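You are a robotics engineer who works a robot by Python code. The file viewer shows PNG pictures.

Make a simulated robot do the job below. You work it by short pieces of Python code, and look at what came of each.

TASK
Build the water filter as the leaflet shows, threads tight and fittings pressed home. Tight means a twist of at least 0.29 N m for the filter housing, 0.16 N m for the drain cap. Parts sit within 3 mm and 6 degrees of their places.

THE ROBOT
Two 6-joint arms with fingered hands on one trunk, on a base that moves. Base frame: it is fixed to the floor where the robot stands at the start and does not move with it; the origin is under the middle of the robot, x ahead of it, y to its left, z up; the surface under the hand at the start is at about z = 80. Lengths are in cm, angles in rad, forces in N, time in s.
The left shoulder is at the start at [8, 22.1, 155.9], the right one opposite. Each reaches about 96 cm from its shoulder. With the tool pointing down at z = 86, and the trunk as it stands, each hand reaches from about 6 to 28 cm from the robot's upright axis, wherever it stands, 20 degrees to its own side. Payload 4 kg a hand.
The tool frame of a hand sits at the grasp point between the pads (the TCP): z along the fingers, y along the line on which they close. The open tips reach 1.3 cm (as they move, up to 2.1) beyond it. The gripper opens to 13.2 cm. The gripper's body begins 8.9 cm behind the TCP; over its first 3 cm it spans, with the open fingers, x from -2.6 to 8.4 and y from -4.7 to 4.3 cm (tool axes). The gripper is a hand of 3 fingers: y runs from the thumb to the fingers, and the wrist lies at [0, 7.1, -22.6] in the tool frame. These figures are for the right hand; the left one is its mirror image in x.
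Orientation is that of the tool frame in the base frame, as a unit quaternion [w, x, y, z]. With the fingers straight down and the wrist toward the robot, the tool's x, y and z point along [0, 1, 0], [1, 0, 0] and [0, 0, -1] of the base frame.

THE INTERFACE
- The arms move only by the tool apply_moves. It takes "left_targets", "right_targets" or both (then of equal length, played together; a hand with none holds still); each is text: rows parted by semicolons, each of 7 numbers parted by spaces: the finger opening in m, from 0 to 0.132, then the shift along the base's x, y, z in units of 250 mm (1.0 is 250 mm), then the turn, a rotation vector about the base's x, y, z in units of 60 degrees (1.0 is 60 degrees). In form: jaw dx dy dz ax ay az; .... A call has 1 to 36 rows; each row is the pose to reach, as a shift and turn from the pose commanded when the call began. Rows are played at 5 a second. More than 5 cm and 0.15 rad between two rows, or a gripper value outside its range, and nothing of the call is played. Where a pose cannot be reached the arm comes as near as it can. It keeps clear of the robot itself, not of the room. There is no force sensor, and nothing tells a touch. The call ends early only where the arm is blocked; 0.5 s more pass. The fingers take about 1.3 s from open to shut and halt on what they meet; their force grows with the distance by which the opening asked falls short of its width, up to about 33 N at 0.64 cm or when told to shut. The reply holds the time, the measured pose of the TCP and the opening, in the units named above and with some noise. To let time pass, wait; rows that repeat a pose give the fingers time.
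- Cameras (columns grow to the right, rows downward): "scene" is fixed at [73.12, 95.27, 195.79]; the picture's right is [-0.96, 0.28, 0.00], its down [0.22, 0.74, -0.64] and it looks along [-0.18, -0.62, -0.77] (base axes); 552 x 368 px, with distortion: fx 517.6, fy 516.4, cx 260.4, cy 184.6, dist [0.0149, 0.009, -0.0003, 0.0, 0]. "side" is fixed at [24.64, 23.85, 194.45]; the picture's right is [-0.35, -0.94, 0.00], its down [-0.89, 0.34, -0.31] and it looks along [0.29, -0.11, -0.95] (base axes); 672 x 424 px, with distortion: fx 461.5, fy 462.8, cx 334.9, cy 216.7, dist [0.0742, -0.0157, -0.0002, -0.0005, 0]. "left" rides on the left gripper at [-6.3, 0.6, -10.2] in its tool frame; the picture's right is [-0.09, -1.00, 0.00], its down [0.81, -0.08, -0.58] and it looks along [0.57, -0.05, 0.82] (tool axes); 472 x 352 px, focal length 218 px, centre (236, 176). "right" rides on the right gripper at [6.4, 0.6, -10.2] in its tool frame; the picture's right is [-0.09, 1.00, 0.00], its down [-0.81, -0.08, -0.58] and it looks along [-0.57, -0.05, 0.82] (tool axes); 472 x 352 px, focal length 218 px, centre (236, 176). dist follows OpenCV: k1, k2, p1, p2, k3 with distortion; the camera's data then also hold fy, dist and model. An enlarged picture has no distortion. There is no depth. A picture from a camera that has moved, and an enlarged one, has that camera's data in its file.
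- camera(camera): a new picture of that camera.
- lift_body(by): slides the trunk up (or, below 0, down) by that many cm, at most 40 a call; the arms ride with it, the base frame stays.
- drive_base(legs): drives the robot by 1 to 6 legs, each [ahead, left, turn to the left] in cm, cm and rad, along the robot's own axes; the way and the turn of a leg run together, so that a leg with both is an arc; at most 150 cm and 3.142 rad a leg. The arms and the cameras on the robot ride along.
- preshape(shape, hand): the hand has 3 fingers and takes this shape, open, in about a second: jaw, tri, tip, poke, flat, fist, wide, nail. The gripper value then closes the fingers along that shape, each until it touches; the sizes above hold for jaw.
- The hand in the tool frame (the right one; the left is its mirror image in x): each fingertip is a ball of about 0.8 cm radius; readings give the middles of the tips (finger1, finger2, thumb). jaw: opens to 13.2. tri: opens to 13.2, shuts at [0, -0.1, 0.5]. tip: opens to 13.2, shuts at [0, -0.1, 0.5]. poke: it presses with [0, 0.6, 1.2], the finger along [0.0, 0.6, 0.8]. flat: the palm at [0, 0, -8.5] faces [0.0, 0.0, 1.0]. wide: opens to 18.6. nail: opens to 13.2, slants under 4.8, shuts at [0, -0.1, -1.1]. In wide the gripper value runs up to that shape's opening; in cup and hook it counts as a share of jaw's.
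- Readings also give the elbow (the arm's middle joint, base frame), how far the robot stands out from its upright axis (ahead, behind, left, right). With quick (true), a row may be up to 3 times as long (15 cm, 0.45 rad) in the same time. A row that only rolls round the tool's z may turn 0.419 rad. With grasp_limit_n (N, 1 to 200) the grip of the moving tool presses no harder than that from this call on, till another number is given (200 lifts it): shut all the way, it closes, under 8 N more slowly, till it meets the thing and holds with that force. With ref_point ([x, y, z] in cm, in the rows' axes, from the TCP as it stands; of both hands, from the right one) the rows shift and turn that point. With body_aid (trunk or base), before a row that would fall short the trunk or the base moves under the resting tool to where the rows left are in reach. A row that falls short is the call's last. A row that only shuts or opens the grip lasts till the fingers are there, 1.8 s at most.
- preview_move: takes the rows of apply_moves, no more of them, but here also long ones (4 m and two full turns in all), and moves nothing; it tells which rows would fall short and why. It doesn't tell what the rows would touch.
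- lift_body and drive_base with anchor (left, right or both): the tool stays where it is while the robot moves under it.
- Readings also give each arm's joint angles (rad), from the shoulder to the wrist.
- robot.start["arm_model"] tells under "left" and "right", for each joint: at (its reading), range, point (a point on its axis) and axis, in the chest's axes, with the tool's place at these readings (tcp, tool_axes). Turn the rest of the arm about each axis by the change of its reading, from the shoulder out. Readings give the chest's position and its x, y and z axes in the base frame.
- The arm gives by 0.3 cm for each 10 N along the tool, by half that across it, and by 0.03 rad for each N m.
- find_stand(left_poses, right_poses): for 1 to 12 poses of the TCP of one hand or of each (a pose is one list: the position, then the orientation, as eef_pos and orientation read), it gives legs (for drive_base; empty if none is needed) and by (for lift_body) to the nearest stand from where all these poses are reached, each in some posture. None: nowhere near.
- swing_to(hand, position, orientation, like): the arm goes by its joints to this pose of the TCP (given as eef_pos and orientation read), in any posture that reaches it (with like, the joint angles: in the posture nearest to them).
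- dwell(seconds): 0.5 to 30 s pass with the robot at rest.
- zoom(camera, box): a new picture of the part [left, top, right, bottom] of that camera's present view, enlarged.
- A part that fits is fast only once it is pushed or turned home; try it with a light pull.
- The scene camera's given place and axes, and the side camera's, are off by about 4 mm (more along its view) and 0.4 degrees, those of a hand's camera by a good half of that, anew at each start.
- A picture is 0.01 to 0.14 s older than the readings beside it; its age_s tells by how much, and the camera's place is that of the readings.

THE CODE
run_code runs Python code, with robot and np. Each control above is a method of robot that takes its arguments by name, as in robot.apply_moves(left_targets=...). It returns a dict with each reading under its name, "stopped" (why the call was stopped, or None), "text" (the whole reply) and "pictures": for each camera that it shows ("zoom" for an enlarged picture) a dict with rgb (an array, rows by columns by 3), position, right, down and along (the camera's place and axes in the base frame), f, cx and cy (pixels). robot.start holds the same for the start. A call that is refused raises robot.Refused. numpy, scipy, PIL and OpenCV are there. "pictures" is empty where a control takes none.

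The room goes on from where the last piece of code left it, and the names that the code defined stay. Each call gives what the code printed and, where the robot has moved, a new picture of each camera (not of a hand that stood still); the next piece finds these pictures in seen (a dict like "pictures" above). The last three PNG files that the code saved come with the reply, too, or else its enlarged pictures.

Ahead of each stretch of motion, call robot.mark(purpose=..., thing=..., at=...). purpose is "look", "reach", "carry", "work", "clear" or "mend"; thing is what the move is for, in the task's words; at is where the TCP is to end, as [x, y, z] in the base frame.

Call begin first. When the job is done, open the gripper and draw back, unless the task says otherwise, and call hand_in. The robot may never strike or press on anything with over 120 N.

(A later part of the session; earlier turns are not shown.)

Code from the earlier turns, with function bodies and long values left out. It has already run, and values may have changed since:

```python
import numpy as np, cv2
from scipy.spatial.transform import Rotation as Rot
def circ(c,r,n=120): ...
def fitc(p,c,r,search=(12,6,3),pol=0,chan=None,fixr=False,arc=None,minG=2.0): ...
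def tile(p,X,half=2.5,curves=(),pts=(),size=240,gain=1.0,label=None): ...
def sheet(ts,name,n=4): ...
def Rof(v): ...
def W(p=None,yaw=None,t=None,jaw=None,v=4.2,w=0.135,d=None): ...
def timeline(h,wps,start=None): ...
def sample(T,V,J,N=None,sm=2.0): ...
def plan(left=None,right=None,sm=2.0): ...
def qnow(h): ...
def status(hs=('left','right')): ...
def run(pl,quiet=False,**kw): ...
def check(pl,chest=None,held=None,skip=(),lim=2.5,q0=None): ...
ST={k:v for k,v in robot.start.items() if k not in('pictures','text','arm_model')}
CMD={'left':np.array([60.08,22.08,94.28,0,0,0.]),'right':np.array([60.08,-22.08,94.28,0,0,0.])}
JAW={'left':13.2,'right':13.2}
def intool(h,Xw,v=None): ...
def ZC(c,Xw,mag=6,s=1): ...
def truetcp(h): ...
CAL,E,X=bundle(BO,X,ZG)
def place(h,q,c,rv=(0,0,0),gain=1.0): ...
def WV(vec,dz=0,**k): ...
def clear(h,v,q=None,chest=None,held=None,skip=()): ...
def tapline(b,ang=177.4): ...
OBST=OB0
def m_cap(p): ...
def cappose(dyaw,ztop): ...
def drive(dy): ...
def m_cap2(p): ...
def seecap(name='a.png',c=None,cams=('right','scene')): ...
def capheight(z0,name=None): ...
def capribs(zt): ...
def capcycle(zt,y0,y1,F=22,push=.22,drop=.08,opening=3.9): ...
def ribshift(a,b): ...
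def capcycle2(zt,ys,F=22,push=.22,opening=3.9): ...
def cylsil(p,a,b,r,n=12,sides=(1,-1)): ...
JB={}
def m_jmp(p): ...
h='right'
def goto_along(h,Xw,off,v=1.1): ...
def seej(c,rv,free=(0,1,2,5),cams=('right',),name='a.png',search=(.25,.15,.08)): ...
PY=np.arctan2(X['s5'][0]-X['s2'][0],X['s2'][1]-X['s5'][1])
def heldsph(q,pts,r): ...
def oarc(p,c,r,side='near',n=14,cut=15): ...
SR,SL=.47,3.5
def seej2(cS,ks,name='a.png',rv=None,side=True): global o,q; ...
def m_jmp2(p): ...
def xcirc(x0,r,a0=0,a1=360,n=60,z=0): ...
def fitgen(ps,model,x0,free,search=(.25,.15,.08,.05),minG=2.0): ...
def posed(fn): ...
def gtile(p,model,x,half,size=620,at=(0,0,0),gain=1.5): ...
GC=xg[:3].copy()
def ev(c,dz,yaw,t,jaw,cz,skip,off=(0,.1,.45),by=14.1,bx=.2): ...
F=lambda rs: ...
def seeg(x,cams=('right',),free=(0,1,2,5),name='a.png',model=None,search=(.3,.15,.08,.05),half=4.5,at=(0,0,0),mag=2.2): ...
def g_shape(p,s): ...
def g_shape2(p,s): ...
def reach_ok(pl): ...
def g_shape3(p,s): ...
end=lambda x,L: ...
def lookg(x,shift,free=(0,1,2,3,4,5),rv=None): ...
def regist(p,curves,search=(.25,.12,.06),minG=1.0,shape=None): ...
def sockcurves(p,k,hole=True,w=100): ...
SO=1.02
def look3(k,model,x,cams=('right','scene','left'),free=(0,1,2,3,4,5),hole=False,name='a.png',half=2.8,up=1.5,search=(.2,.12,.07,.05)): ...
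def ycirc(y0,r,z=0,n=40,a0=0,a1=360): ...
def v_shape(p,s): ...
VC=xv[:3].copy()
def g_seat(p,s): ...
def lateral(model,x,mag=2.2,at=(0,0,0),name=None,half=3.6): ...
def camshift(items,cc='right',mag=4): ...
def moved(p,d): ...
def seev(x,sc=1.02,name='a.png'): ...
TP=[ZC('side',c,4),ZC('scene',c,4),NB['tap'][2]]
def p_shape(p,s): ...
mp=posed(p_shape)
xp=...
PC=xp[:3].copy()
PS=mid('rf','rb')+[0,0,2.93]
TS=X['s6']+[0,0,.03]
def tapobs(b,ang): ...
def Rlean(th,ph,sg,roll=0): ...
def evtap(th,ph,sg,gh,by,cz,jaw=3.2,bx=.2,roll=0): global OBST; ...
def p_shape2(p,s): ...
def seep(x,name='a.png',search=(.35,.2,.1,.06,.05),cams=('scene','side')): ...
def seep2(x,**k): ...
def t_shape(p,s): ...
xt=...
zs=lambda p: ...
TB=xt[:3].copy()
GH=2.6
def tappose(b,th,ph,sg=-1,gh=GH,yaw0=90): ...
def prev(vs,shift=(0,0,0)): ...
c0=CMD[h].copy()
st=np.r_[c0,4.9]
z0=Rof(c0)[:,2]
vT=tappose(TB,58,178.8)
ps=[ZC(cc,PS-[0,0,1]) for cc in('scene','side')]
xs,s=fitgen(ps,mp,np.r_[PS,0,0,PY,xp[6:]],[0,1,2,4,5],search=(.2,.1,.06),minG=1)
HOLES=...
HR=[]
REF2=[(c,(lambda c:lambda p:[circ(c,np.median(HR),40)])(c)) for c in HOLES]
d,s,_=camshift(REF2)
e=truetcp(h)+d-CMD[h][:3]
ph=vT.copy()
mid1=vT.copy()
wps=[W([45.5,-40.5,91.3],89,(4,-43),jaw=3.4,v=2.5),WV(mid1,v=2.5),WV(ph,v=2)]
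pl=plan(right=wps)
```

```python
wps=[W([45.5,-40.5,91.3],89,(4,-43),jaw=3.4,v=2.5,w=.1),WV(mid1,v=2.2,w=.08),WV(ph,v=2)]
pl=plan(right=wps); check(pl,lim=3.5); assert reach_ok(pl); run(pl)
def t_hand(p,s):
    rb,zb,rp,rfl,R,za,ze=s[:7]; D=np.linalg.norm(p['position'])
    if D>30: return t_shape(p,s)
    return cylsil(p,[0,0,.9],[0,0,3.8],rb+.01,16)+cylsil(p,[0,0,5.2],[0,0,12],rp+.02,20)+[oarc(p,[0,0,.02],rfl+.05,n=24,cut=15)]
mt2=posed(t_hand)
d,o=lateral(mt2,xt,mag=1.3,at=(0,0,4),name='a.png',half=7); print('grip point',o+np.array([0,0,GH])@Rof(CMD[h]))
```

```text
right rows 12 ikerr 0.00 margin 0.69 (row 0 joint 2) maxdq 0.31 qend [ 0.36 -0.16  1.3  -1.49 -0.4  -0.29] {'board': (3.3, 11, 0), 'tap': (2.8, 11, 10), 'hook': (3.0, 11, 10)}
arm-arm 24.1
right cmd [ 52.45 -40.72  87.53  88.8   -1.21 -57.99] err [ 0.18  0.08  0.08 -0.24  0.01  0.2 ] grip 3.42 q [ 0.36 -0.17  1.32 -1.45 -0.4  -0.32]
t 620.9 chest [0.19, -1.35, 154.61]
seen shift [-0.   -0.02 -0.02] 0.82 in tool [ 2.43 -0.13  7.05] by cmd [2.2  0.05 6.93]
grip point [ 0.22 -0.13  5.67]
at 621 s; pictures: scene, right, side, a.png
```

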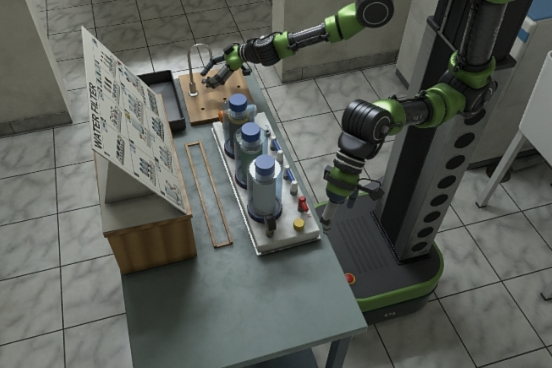

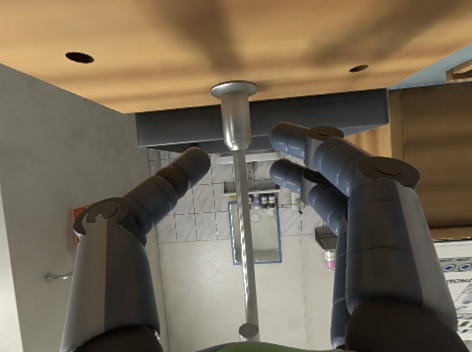

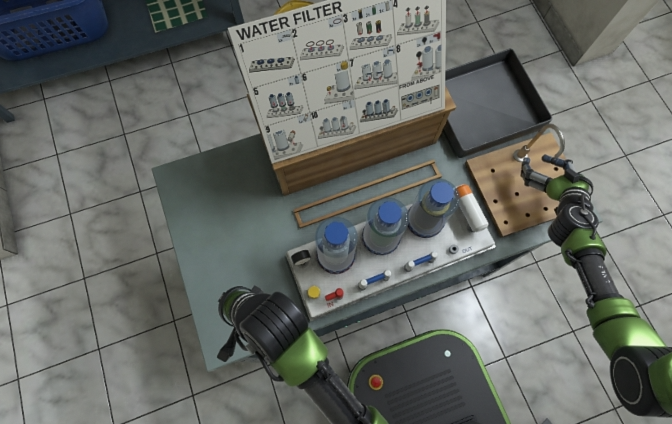

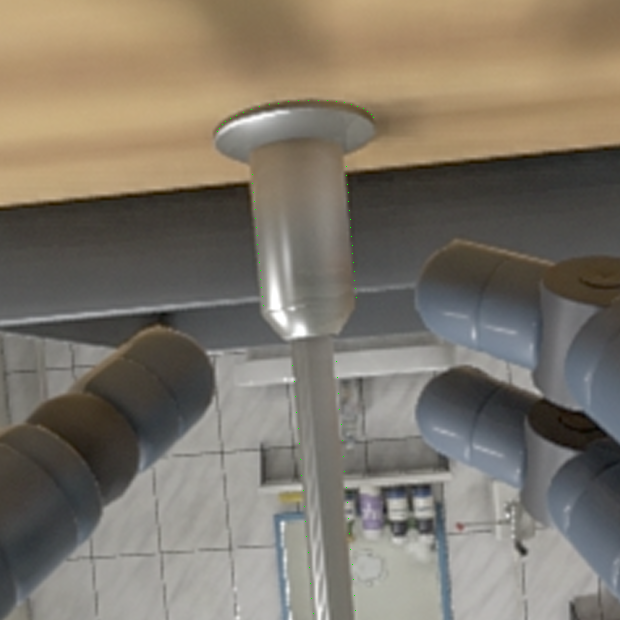

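```python
HG_=np.r_[GC[:2],81.99]; H5=HOLES[5]+[0,.06,0]
REF3=[(c,(lambda c:lambda p:[circ(c,.57,40)])(c)) for c in(HG_,H5)]+[(TB,lambda p:[oarc(p,TB+[0,0,.02],1.76,n=30,cut=10)]+cylsil(p,TB+[0,0,.9],TB+[0,0,3.8],1.05,16))]
d,s,_=camshift(REF3,mag=3); print(d,s,'true-cmd',truetcp(h)+d-CMD[h][:3])
offT=np.array([0,.08,.38]); print(intool(h,TB+[0,0,GH],np.r_[truetcp(h)+d,CMD[h][3:]]))
goto_along(h,TB+[0,0,GH]-d,offT,v=1.2)
d,o=lateral(mt2,xt,mag=1.2,at=(0,0,3),name='a.png',half=6); gp=o+np.array([0,0,GH])@Rof(CMD[h]); print('grip point',gp)
c=TB+[0,0,GH]; sheet([tile(ZC(cc,c),c,5,size=620,pts=[np.array(t)@Rof(CMD[h]).T+CMD[h][:3] for t in ST['right_fingertips']]) for cc in('scene','side')],'b.png',2)
```

```text
[ 0.1   0.06 -0.04] 0.95 true-cmd [0.12 0.21 0.2 ]
[ 0.22 -0.17  5.56]
seen shift [-0.   -0.    0.05] 0.78 in tool [2.12 0.17 1.89] by cmd [1.98 0.3  1.75]
grip point [-0.08  0.17  0.51]
at 623 s; pictures: scene, right, side, a.png, b.png
```

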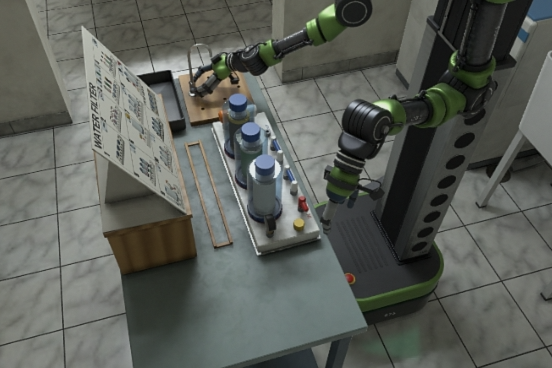

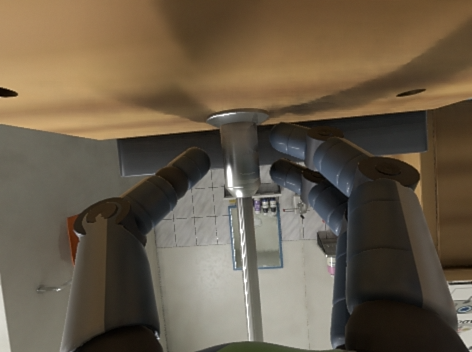

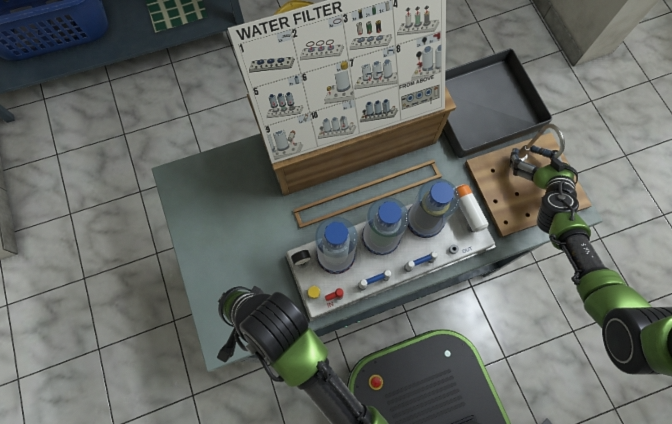

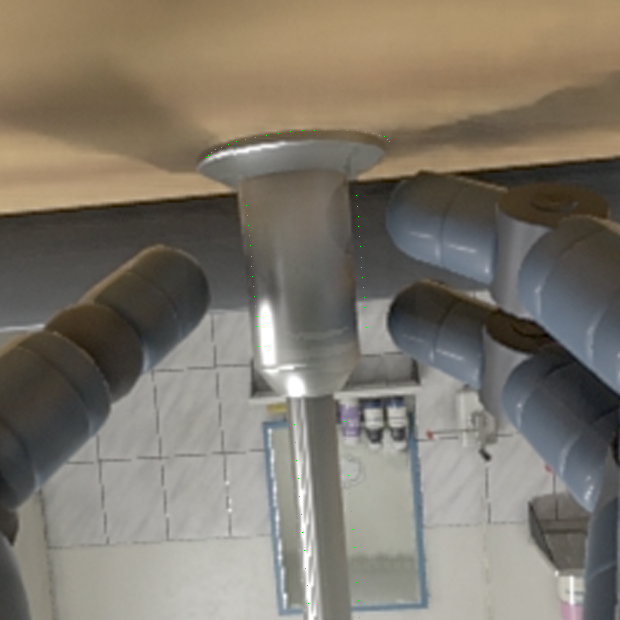

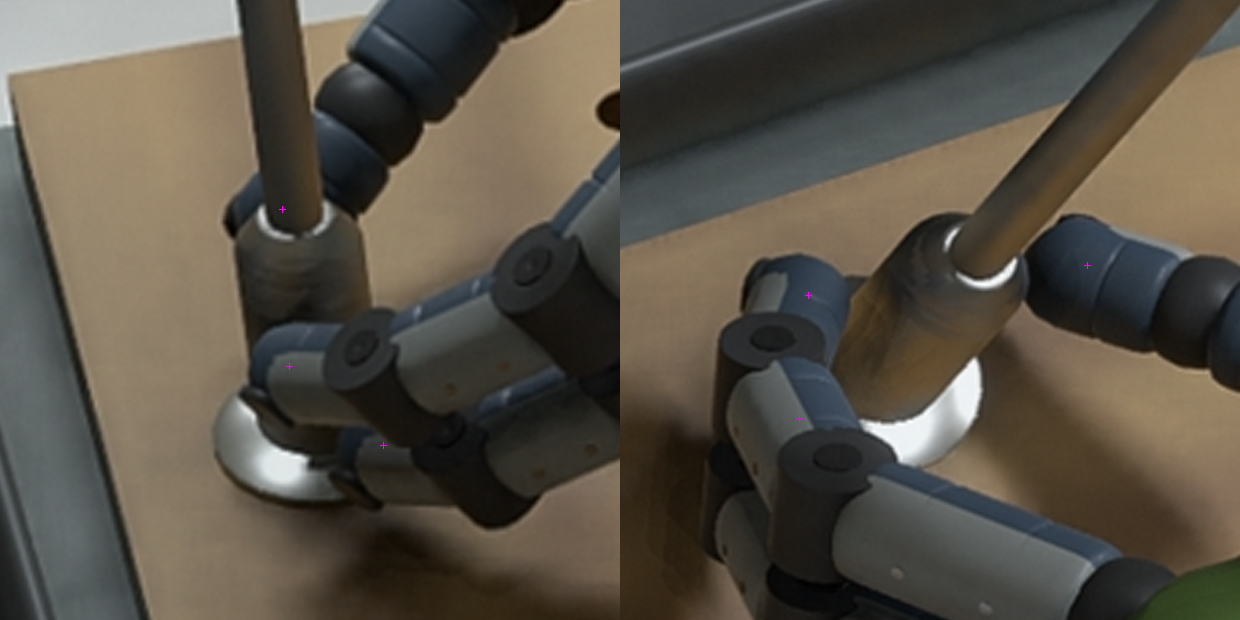

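```python
d,s,_=camshift(REF3,mag=2.5); gp=intool(h,TB+[0,0,GH],np.r_[truetcp(h)+d,CMD[h][3:]]); print(d,s,'true-cmd',truetcp(h)+d-CMD[h][:3],gp)
dd=Rof(CMD[h])@np.clip(gp-offT,-.2,.2); dd[2]=np.clip(dd[2],-.05,.1); print(dd); v=CMD[h].copy(); v[:3]+=dd
run({h:np.array([np.r_[v,JAW[h]],np.r_[v,0]])},quiet=True,grasp_limit_n=28)
def t_far(p,s):
    rb,zb,rp,rfl,R,za,ze=s[:7]
    return cylsil(p,[0,0,5.4],[0,0,14.5],rp,30)+[circ([0,0,4.62],.62,20)[0:0] if 0 else oarc(p,[0,0,.05],rfl,n=24,cut=10)]+cylsil(p,[-2*R,0,ze+.3],[-2*R,0,za-.2],rp,8)+[oarc(p,[-2*R,0,ze],rp-.02,n=10,cut=25)]
mtf=posed(t_far)
def seet(x,name='a.png',search=(.6,.35,.2,.1,.06),cams=('scene','side')):
    ps=[ZC(cc,x[:3]+[-3,0,8],4) for cc in cams]; x,s=fitgen(ps,mtf,x,[0,1,2,3,4,5],search=search); print('tap',x[:3],np.degrees(x[3:6]),s)
    sheet([gtile(p,mtf,x,11.5,at=(-3,0,8),gain=1.3,size=800) for p in ps],name,2); return x
x1=seet(xt); status(); print(ST['right_fingertips'])
```

```text
[ 0.01  0.13 -0.06] 0.9 true-cmd [-0.03  0.26  0.19] [-0.09  0.04  0.5 ]
[ 0.15 -0.05  0.01]
tap [ 57.11 -40.74  82.12] [-1.37 -2.14 -4.86] 0.88
left cmd [  38.07   34.57  104.   -139.1     0.      0.  ] err [ 0.09 -0.05 -0.28 -0.19  0.    0.  ] grip 7.24 q [ 0.36 -0.29  2.23 -0.23 -1.28 -2.8 ]
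right cmd [ 56.87 -41.1   84.6   88.8   -1.21 -57.99] err [ 0.09  0.12  0.09 -0.37 -0.18  0.11] grip 1.65 q [ 0.32 -0.    1.05 -1.68 -0.43 -0.06]
t 624.4 chest [0.2, -1.36, 154.61]
[[1.18, 1.68, 0.5], [-1.24, 1.55, 0.43], [-0.03, -1.46, 0.3]]
at 624 s; pictures: scene, right, side, a.png
```

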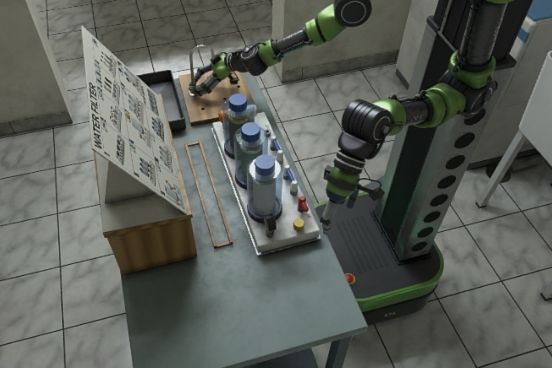

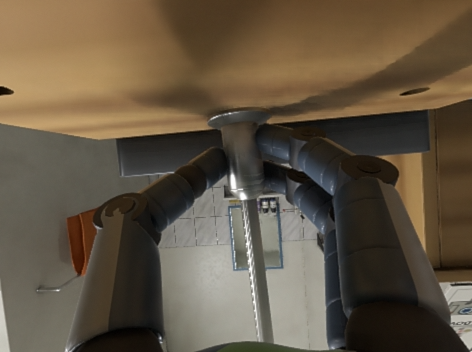

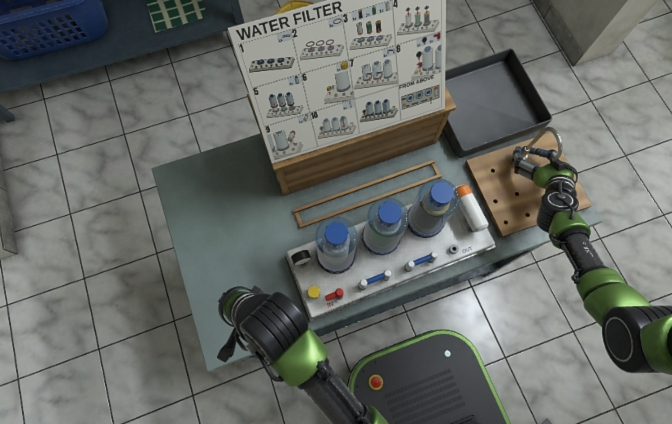

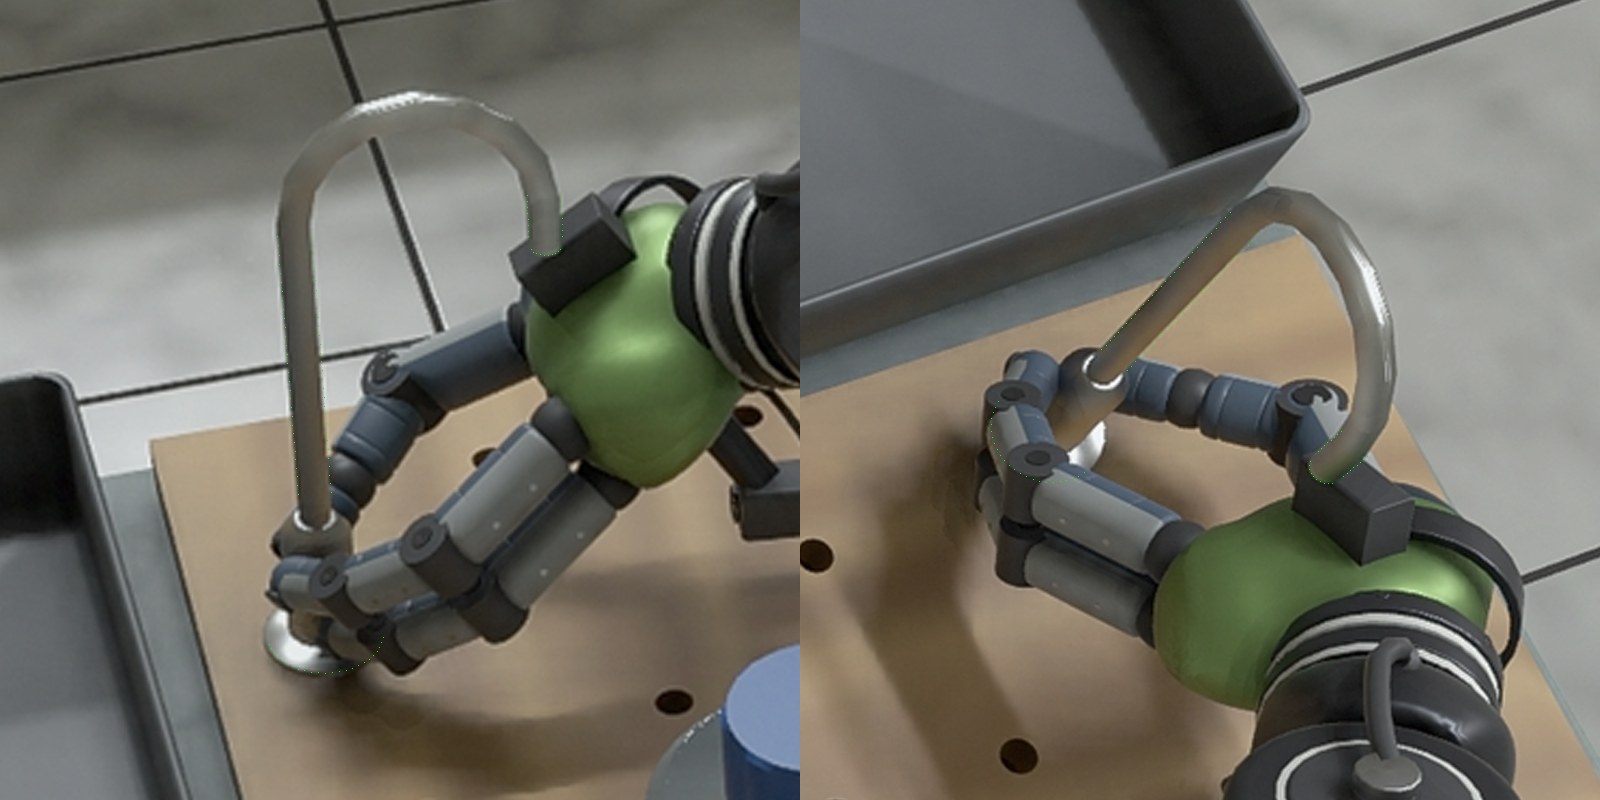

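```python
for k in('tap','tapf','hook'): OBST.pop(k,None)
tl=[np.array(p) for p in tapline([0,0,0],180)]
HT=heldsph(x1[:6],[[0,0,-.9],[1,0,.5],[0,1,.5],[0,-1,.5],[-1,0,.5],[0,0,2.5],[0,0,8],[0,0,12]]+tl[1:],np.array([.5,.8,.8,.8,.8,1.1,.5,.5]+[.55]*(len(tl)-1)))
qq=x1[:6].copy(); qq[:3]-=[0,.2,.15]
c0=CMD[h].copy(); v1=place(h,qq,qq[:3]+[0,0,.8],np.radians([0,0,-4.9]),gain=.8)
vh=place(h,qq,TS+[0,0,2.45],(0,0,PY)); print(v1,vh)
wps=[WV(v1,v=.6),WV(v1,1.4,v=1.0),W(v1[:3]+[-.8,.3,3.6],v=2),W([50,-36,90.3],v=3),W([42,-28,91.8],vh[3]-2,vh[4:6]+[-1,0],v=3.2),W([36.6,-21.5,92.2],vh[3],vh[4:6],v=3),W([36.9,-15.5,91.9],v=2.6),W(vh[:3]+[-.9,-.5,.5],v=2),WV(vh,v=1.2)]
pl=plan(right=wps); p2={h:pl[h].copy()}; p2[h][:,6]=1.7; check(p2,held=HT,lim=3.5); print(reach_ok(pl))
```

```text
[ 56.95 -41.15  85.41  88.15  -0.49 -56.31] [ 39.65 -13.03  90.67  94.01   5.57 -55.62]
right rows 20 ikerr 0.00 margin 0.55 (row 16 joint 4) maxdq 0.22 qend [-0.89 -0.39  1.62 -1.12 -1.44 -0.08] {'table': (0.7, 0, 38), 'plate': (2.7, 19, 38), 'board': (-1.3, 0, 38), 'bin': (3.4, 2, 10), 's6': (1.1, 19, 38), 'H3': (3.4, 19, 10), 'J45': (2.9, 19, 1), 'P': (2.6, 13, 39)}
arm-arm 22.6
True
at 624 s; pictures: scene, side
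```

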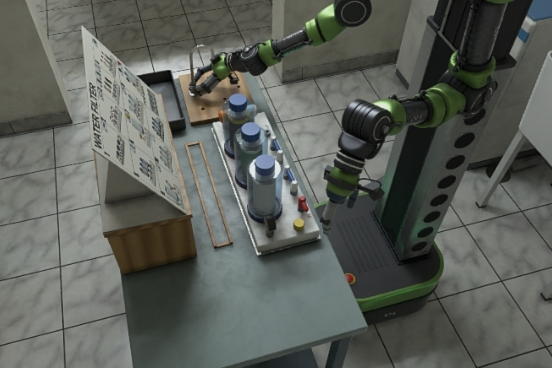

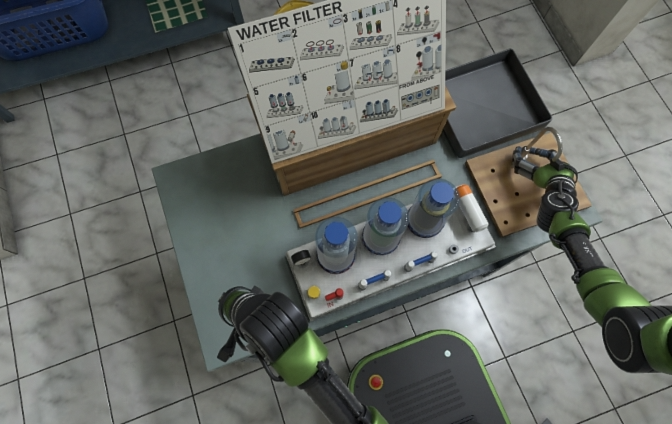

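```python
robot.mark(purpose='carry',thing='tap',at=list(np.round(vh[:3]-[0,0,2.4],1)))
run(pl)
x2=np.r_[TS+[0,0,2.45],0,0,PY,xt[6:]]
x2=seet(x2); print(x2[:3]-TS,ST['right_fingertips'])
c=X['s6']+[0,0,1.5]; sheet([tile(p,c,3.5,curves=sockcurves(p,'s6'),size=620,gain=1.5) for p in(ZC('right',c,2.5),ZC('scene',c),ZC('side',c),ZC('left',c,6))],'b.png',4)
```

```text
right cmd [ 39.65 -13.03  90.67  94.01   5.57 -55.62] err [-0.03  0.19 -0.05 -0.51 -0.18  0.21] grip 1.66 q [-0.9  -0.4   1.63 -1.12 -1.45 -0.07]
t 628.9 chest [0.16, -1.23, 154.51]
tap [ 39.79 -12.02  88.38] [ 7.34  0.82 -9.92] 0.78
[0.02 0.77 2.8 ] [[1.18, 1.68, 0.5], [-1.14, 1.36, 0.35], [0.0, -1.37, 0.24]]
at 629 s; pictures: scene, right, side, a.png
```

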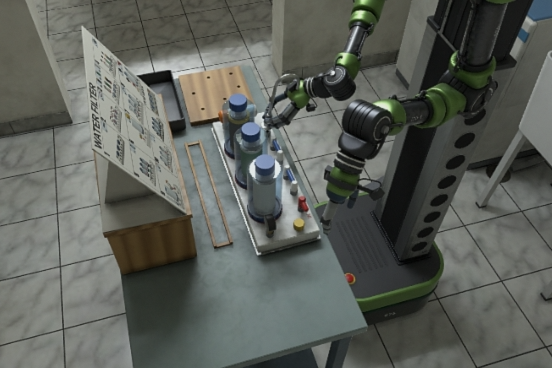

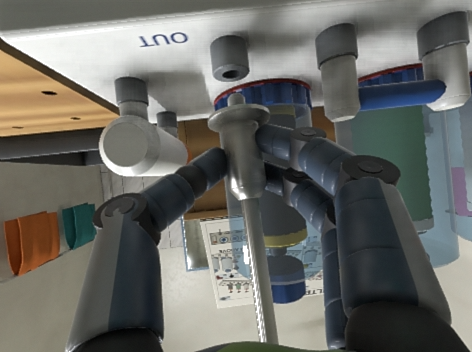

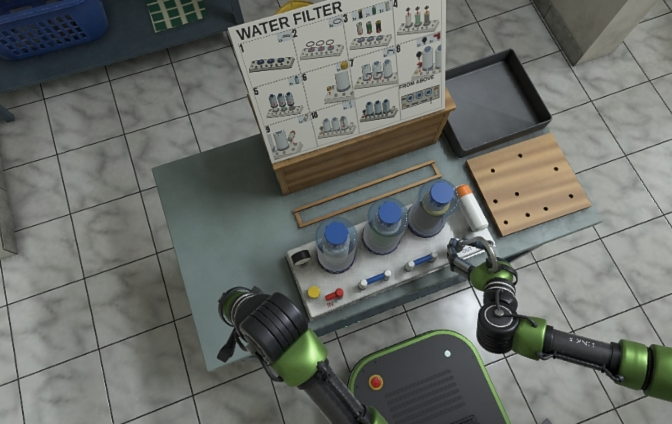

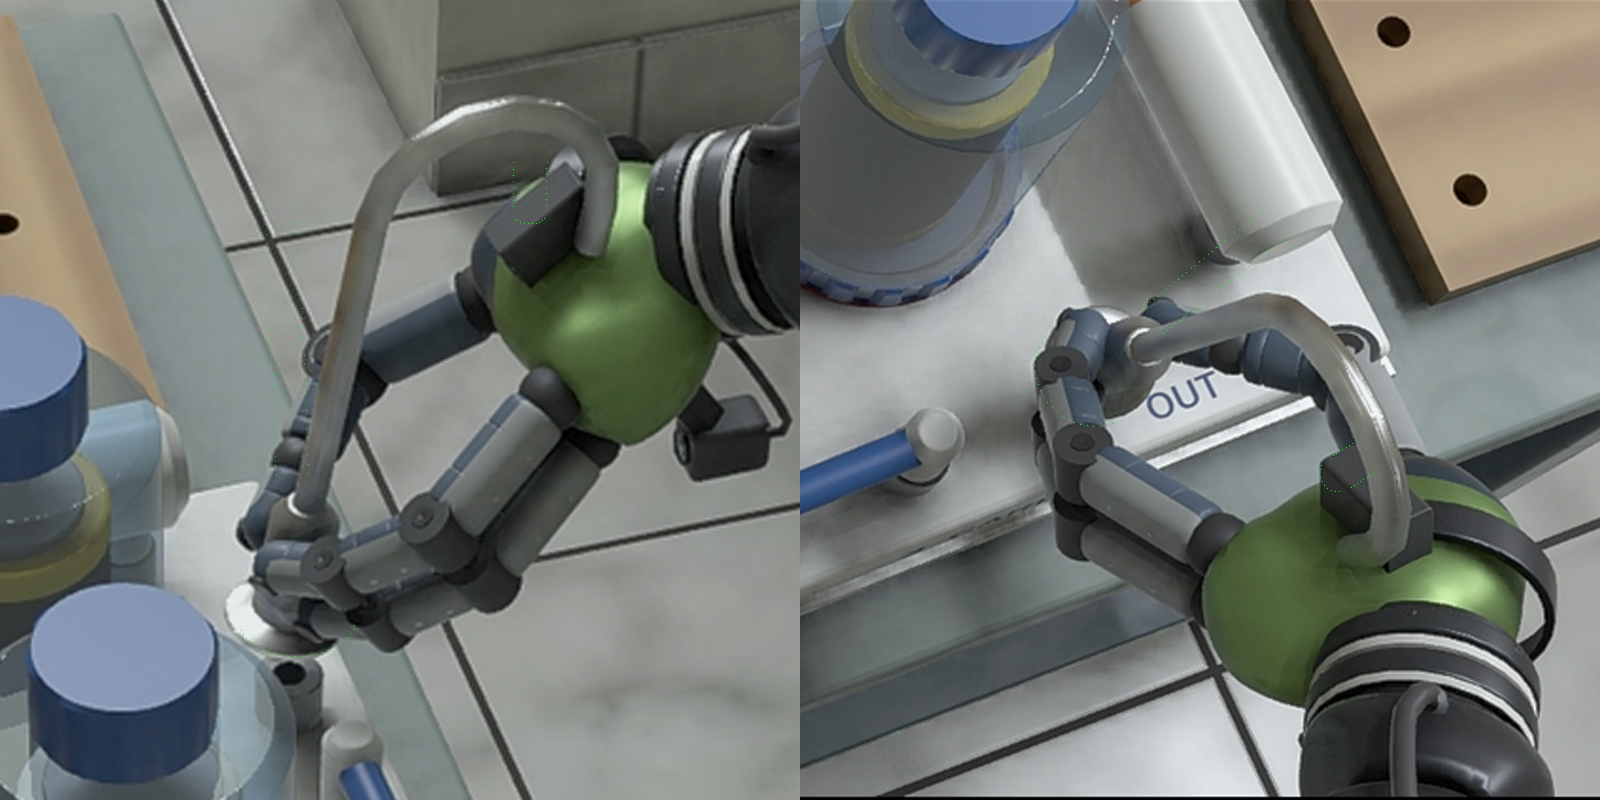

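```python
def t_all(p,s):
    rb,zb,rp,rfl,R,za,ze,zs=s[:8]; cp=p['position']; D=np.linalg.norm(cp)
    if D<20:
        o=cylsil(p,[0,0,5.2],[0,0,11],rp+.02,16)+cylsil(p,[0,0,.8],[0,0,1.1],rb,3)+cylsil(p,[0,0,2.9],[0,0,3.9],rb,6)+[oarc(p,[0,0,.03],rfl+.05,n=24,cut=15)]
        if TSTEM: o+=cylsil(p,[0,0,-.6],[0,0,-1.15],SR,6)+[oarc(p,[0,0,-zs],SR-.08,n=8,cut=35)]
        return o
    a=np.radians(np.linspace(20,160,15)); cen=np.c_[-R+R*np.cos(a),0*a,za+R*np.sin(a)]; t=np.c_[-np.sin(a),0*a,np.cos(a)]; n=np.cross(t,cp-cen); n/=np.linalg.norm(n,axis=1)[:,None]
    o=cylsil(p,[0,0,5.4],[0,0,14.5],rp,24)+[cen+n*rp,cen-n*rp]+cylsil(p,[-2*R,0,ze+.3],[-2*R,0,za-.2],rp,8)+[oarc(p,[-2*R,0,ze],rp-.02,n=10,cut=25)]
    return o
mta=posed(t_all); TSTEM=True
xa,s=fitgen(TP[:2],mta,np.r_[xt,1.35],[8,10,11,12]); print(xa[6:],s); TSH=xa[6:].copy()
E5=X['s5']+[0,0,2.19+.83+.1]
def tcams(x):
    d,s,_=camshift([(X['s6'],lambda p:sockcurves(p,'s6',TSTEM,w=80)),(X['s5'],lambda p:cylsil(p,X['s5']-[0,0,.1],X['s5']-[0,0,1.3],SO,10)+[oarc(p,X['s5'],SO,cut=30)]),(X['rf'],lambda p:cylsil(p,X['rf']-[0,0,.1],X['rf']-[0,0,1.3],SO,10)+[oarc(p,X['rf'],SO,cut=30)])],mag=4)
    print('cam',d,s,'true-cmd',truetcp(h)+d-CMD[h][:3])
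    R=Rot.from_rotvec(x[3:6]); c=x[:3]+R.apply([-3,0,9])
    return [ZC('scene',c,4.5),ZC('side',c,5),moved(ZC('right',x[:3]+[0,0,3],1.25),d)]
def seet(x,ps=None,name='a.png',search=(.3,.2,.1,.06),show=True):
    ps=tcams(x) if ps is None else ps; x,s=fitgen(ps,mta,x,[0,1,2,3,4,5],search=search)
    print('tap base',x[:3]-TS,'rot',np.degrees(x[3:6]-[0,0,PY]),s,'end',end(x,x[13])-X['s6'])
    if show: sheet([gtile(p,mta,x,11.5,at=(-3.5,0,8),gain=1.3) for p in ps[:2]]+[tile(ps[2],x[:3]+[0,0,.5],4.5,curves=mta(ps[2],x)+sockcurves(ps[2],'s6'),size=620,gain=1.3)],name,3)
    return x
x0=np.r_[TS+[.5,.3,2.5],np.radians([-2,-11,1]),TSH]; ps=tcams(x0)
for ry in(-9,-11,-13):
    x0[4]=np.radians(ry); x2=seet(x0,ps,search=(.7,.5,.3,.2,.1,.06))
```

```text
[ 1.04  4.    0.47  1.71  3.49 14.85 13.37  1.35] 0.86
cam [ 0.04  0.01 -0.  ] 0.96 true-cmd [ 0.04  0.19 -0.07]
tap base [0.21 0.15 2.36] rot [-1.02 -9.02  1.01] 0.84 end [0.42 0.13 1.05]
tap base [0.21 0.15 2.36] rot [-1.02 -9.01  1.01] 0.82 end [0.42 0.13 1.05]
tap base [1.46 0.31 2.19] rot [ -0.67 -19.73   4.1 ] 0.7 end [1.92 0.32 0.95]
at 629 s; pictures: a.png
```

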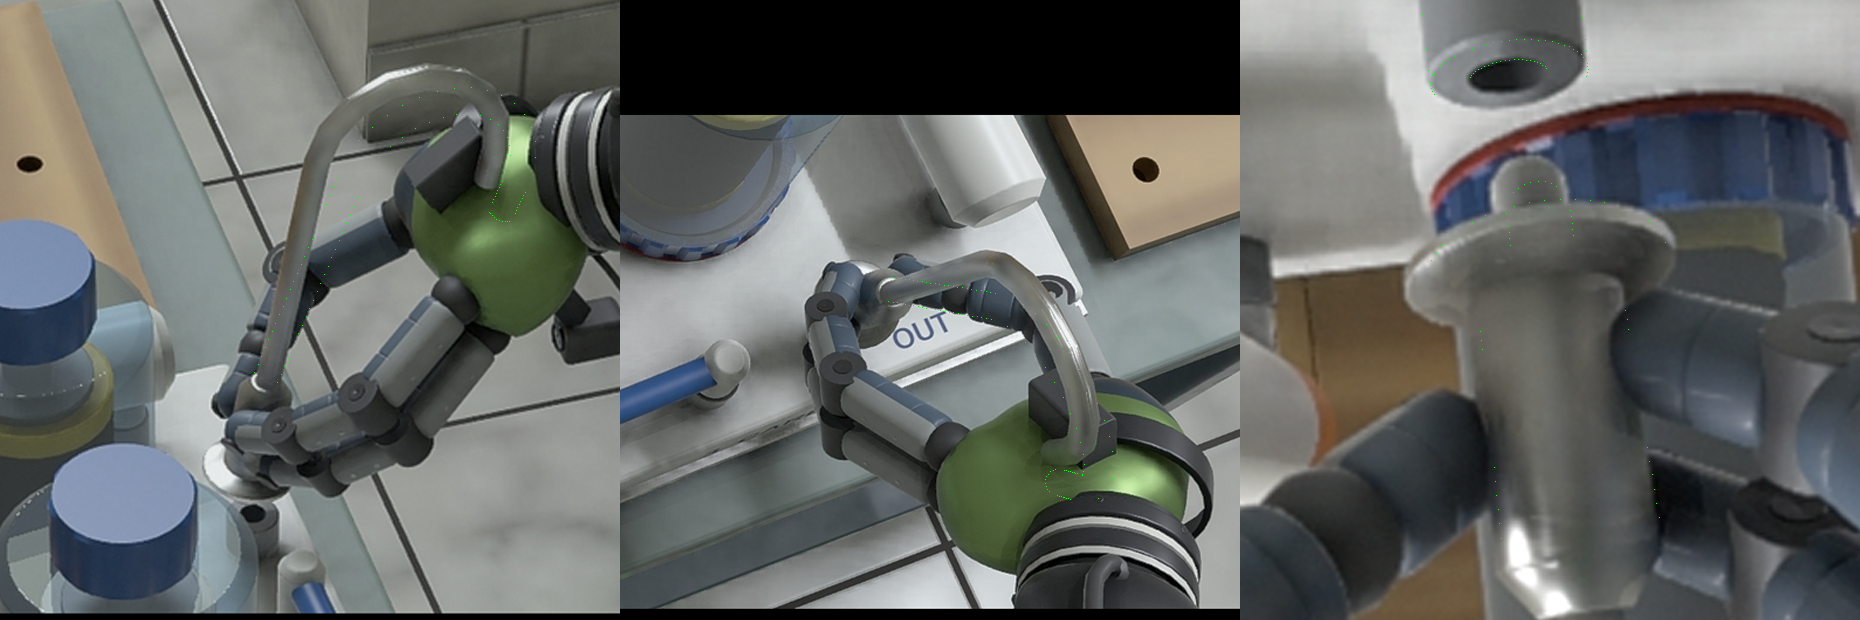

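```python
x0[4]=np.radians(-9); x2=seet(x0,ps,search=(.7,.5,.3,.2,.1,.06)); x2=seet(x2,ps,search=(.12,.06))
v=place(h,x2[:6],TS+[0,0,1.75],(0,0,PY)); print(v); p2={h:np.array([np.r_[v,1.7],np.r_[v-[0,0,2.3,0,0,0],1.7],np.r_[v-[0,0,1.75,0,0,0],3.4]])}; check(p2,lim=3.5); print(reach_ok({h:p2[h][:2]}))
```

```text
tap base [0.21 0.15 2.36] rot [-1.02 -9.02  1.01] 0.84 end [0.42 0.13 1.05]
tap base [0.21 0.15 2.36] rot [-1.01 -9.03  1.03] 0.82 end [0.43 0.13 1.05]
[ 39.86 -13.22  90.08  92.09   5.05 -46.73]
right rows 3 ikerr 0.00 margin 0.59 (row 0 joint 4) maxdq 0.21 qend [-0.79 -0.36  1.62 -1.   -1.39 -0.25] {'plate': (1.8, 1, 0), 's5': (2.4, 2, 0), 's6': (0.2, 1, 0), 'H3': (3.0, 2, 10), 'J45': (1.6, 2, 2), 'P': (1.8, 2, 21)}
arm-arm 23.2
True
at 629 s; pictures: scene, side, a.png
```

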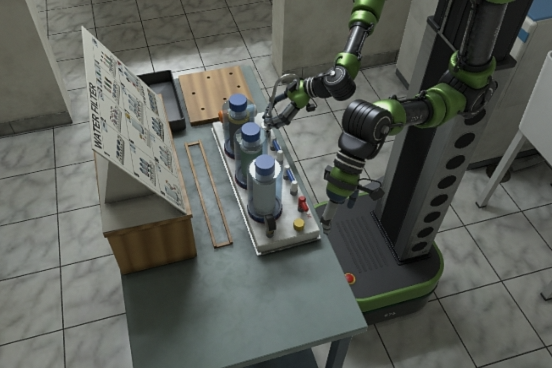

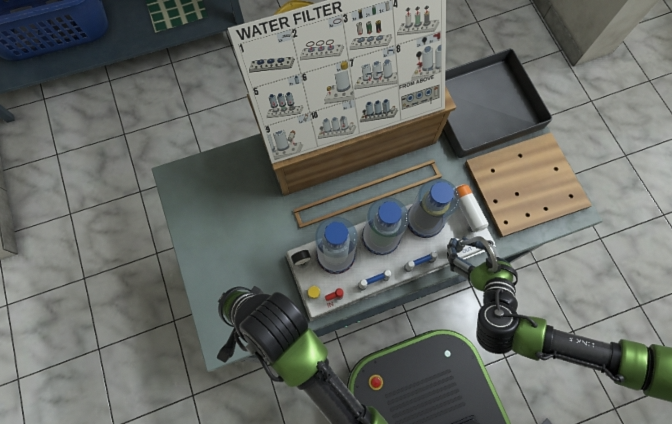

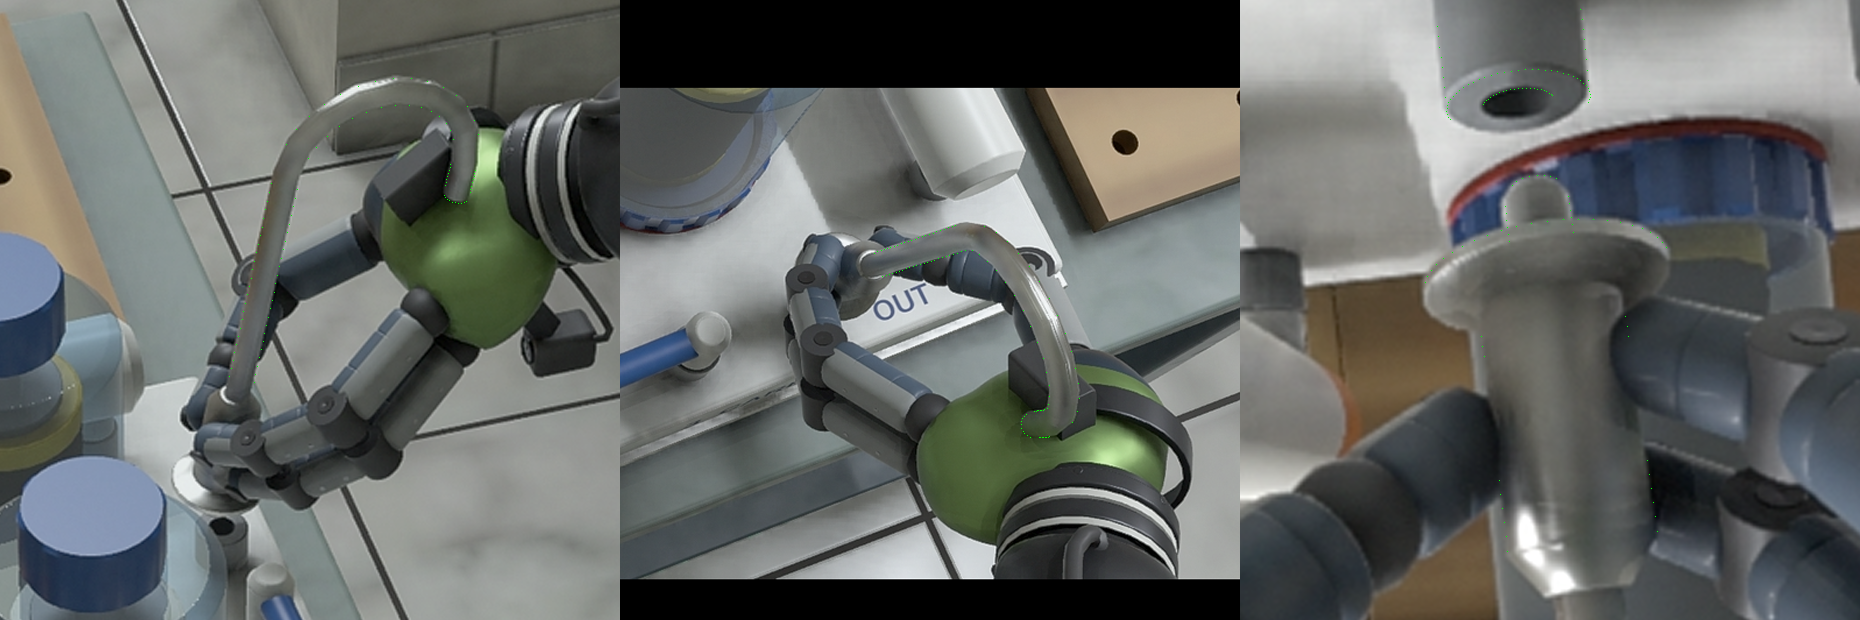

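```python
sp=x2[:3]+Rot.from_rotvec(x2[3:6]).apply([-6.98,0,13.37]); print('spout in tool',intool(h,sp,CMD[h]+[0,.19,0,0,0,0]))
v=place(h,x2[:6],TS+[0,0,1.8],(0,0,PY)); pl=plan(right=[WV(v,.3,v=.6,w=.06),WV(v,v=.5)],sm=1); assert reach_ok(pl); run(pl)
x3=seet(np.r_[TS+[0,0,1.8],0,0,PY,TSH],search=(.5,.3,.2,.1,.06)); print(ST['right_fingertips'])
sp=x3[:3]+Rot.from_rotvec(x3[3:6]).apply([-6.98,0,13.37]); print('spout in tool',intool(h,sp,CMD[h]+[0,.19,0,0,0,0]))
```

```text
spout in tool [ -2.91   1.07 -12.38]
right cmd [ 39.86 -13.22  90.13  92.09   5.05 -46.73] err [-0.    0.06  0.29  0.03 -0.18  0.27] grip 1.64 q [-0.8  -0.38  1.7  -1.   -1.43 -0.29]
t 630.1 chest [0.18, -1.21, 154.51]
cam [-0.06 -0.03  0.  ] 0.94 true-cmd [0.1  0.08 0.1 ]
tap base [ 0.02 -0.1   1.97] rot [0.4  0.6  1.43] 0.81 end [ 0.   -0.09  0.65]
[[1.16, 1.64, 0.39], [-1.21, 1.34, 0.37], [0.03, -1.35, 0.29]]
spout in tool [ -3.21   0.72 -12.45]
at 630 s; pictures: scene, right, side, a.png
```

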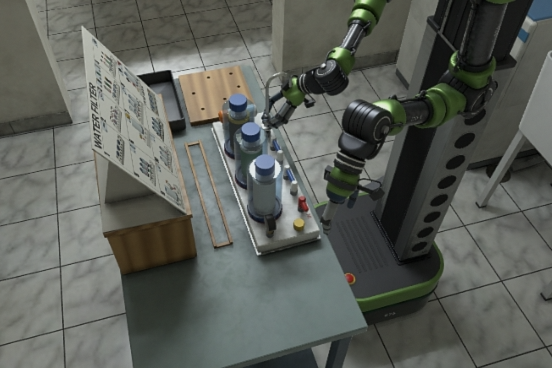

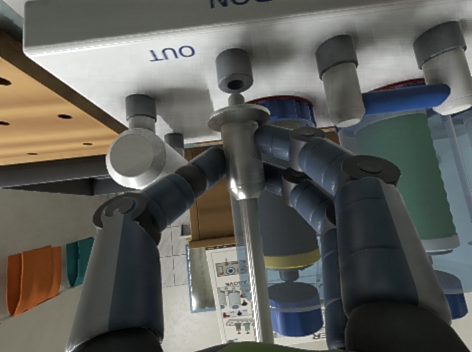

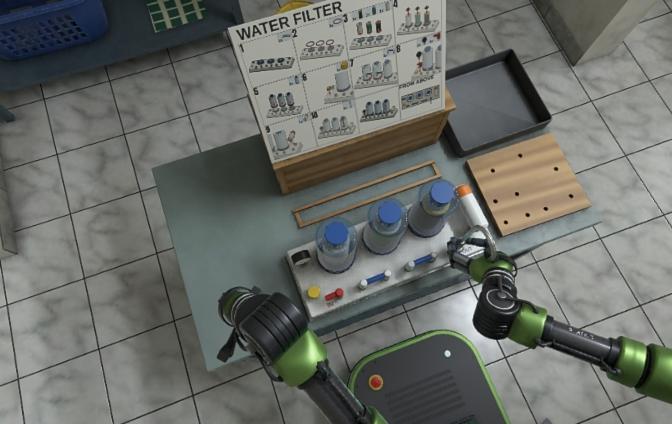

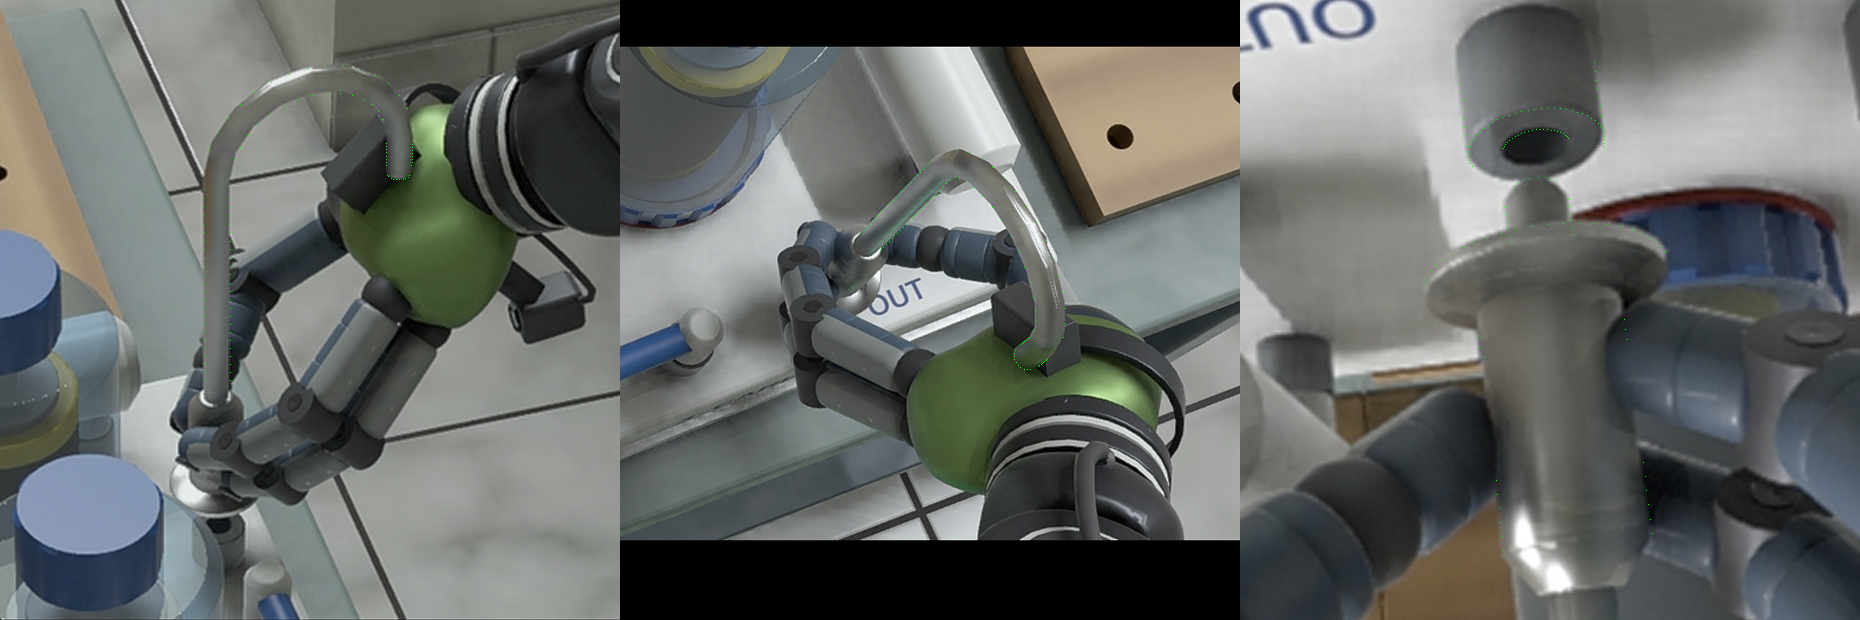

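```python
robot.mark(purpose='work',thing='tap',at=list(np.round(CMD[h][:3]-[0,0,1.95],1)))
v=place(h,x3[:6],TS+[0,0,1.62],(0,0,PY),gain=.8); run(plan(right=[WV(v,v=.35,w=.04),WV(v,-.8,v=.4)],sm=1)); TSTEM=False
x3=seet(np.r_[TS+[0,0,.82],0,0,PY,TSH],search=(.4,.2,.1,.06)); print(ST['right_fingertips'])
```

```text
right cmd [ 39.82 -13.11  88.98  91.1    3.88 -47.29] err [ 0.15  0.1   0.1  -0.1  -0.05  0.27] grip 1.64 q [-0.82 -0.36  1.64 -1.   -1.45 -0.23]
t 631.5 chest [0.16, -1.23, 154.51]
cam [ 0.19 -0.03  0.07] 0.88 true-cmd [0.02 0.13 0.04]
tap base [-0.07  0.05  0.76] rot [ 0.43 -0.25  0.83] 0.79 end [-0.06  0.06 -0.56]
[[1.16, 1.64, 0.39], [-1.21, 1.34, 0.37], [0.03, -1.35, 0.29]]
at 631 s; pictures: scene, right, side, a.png
```

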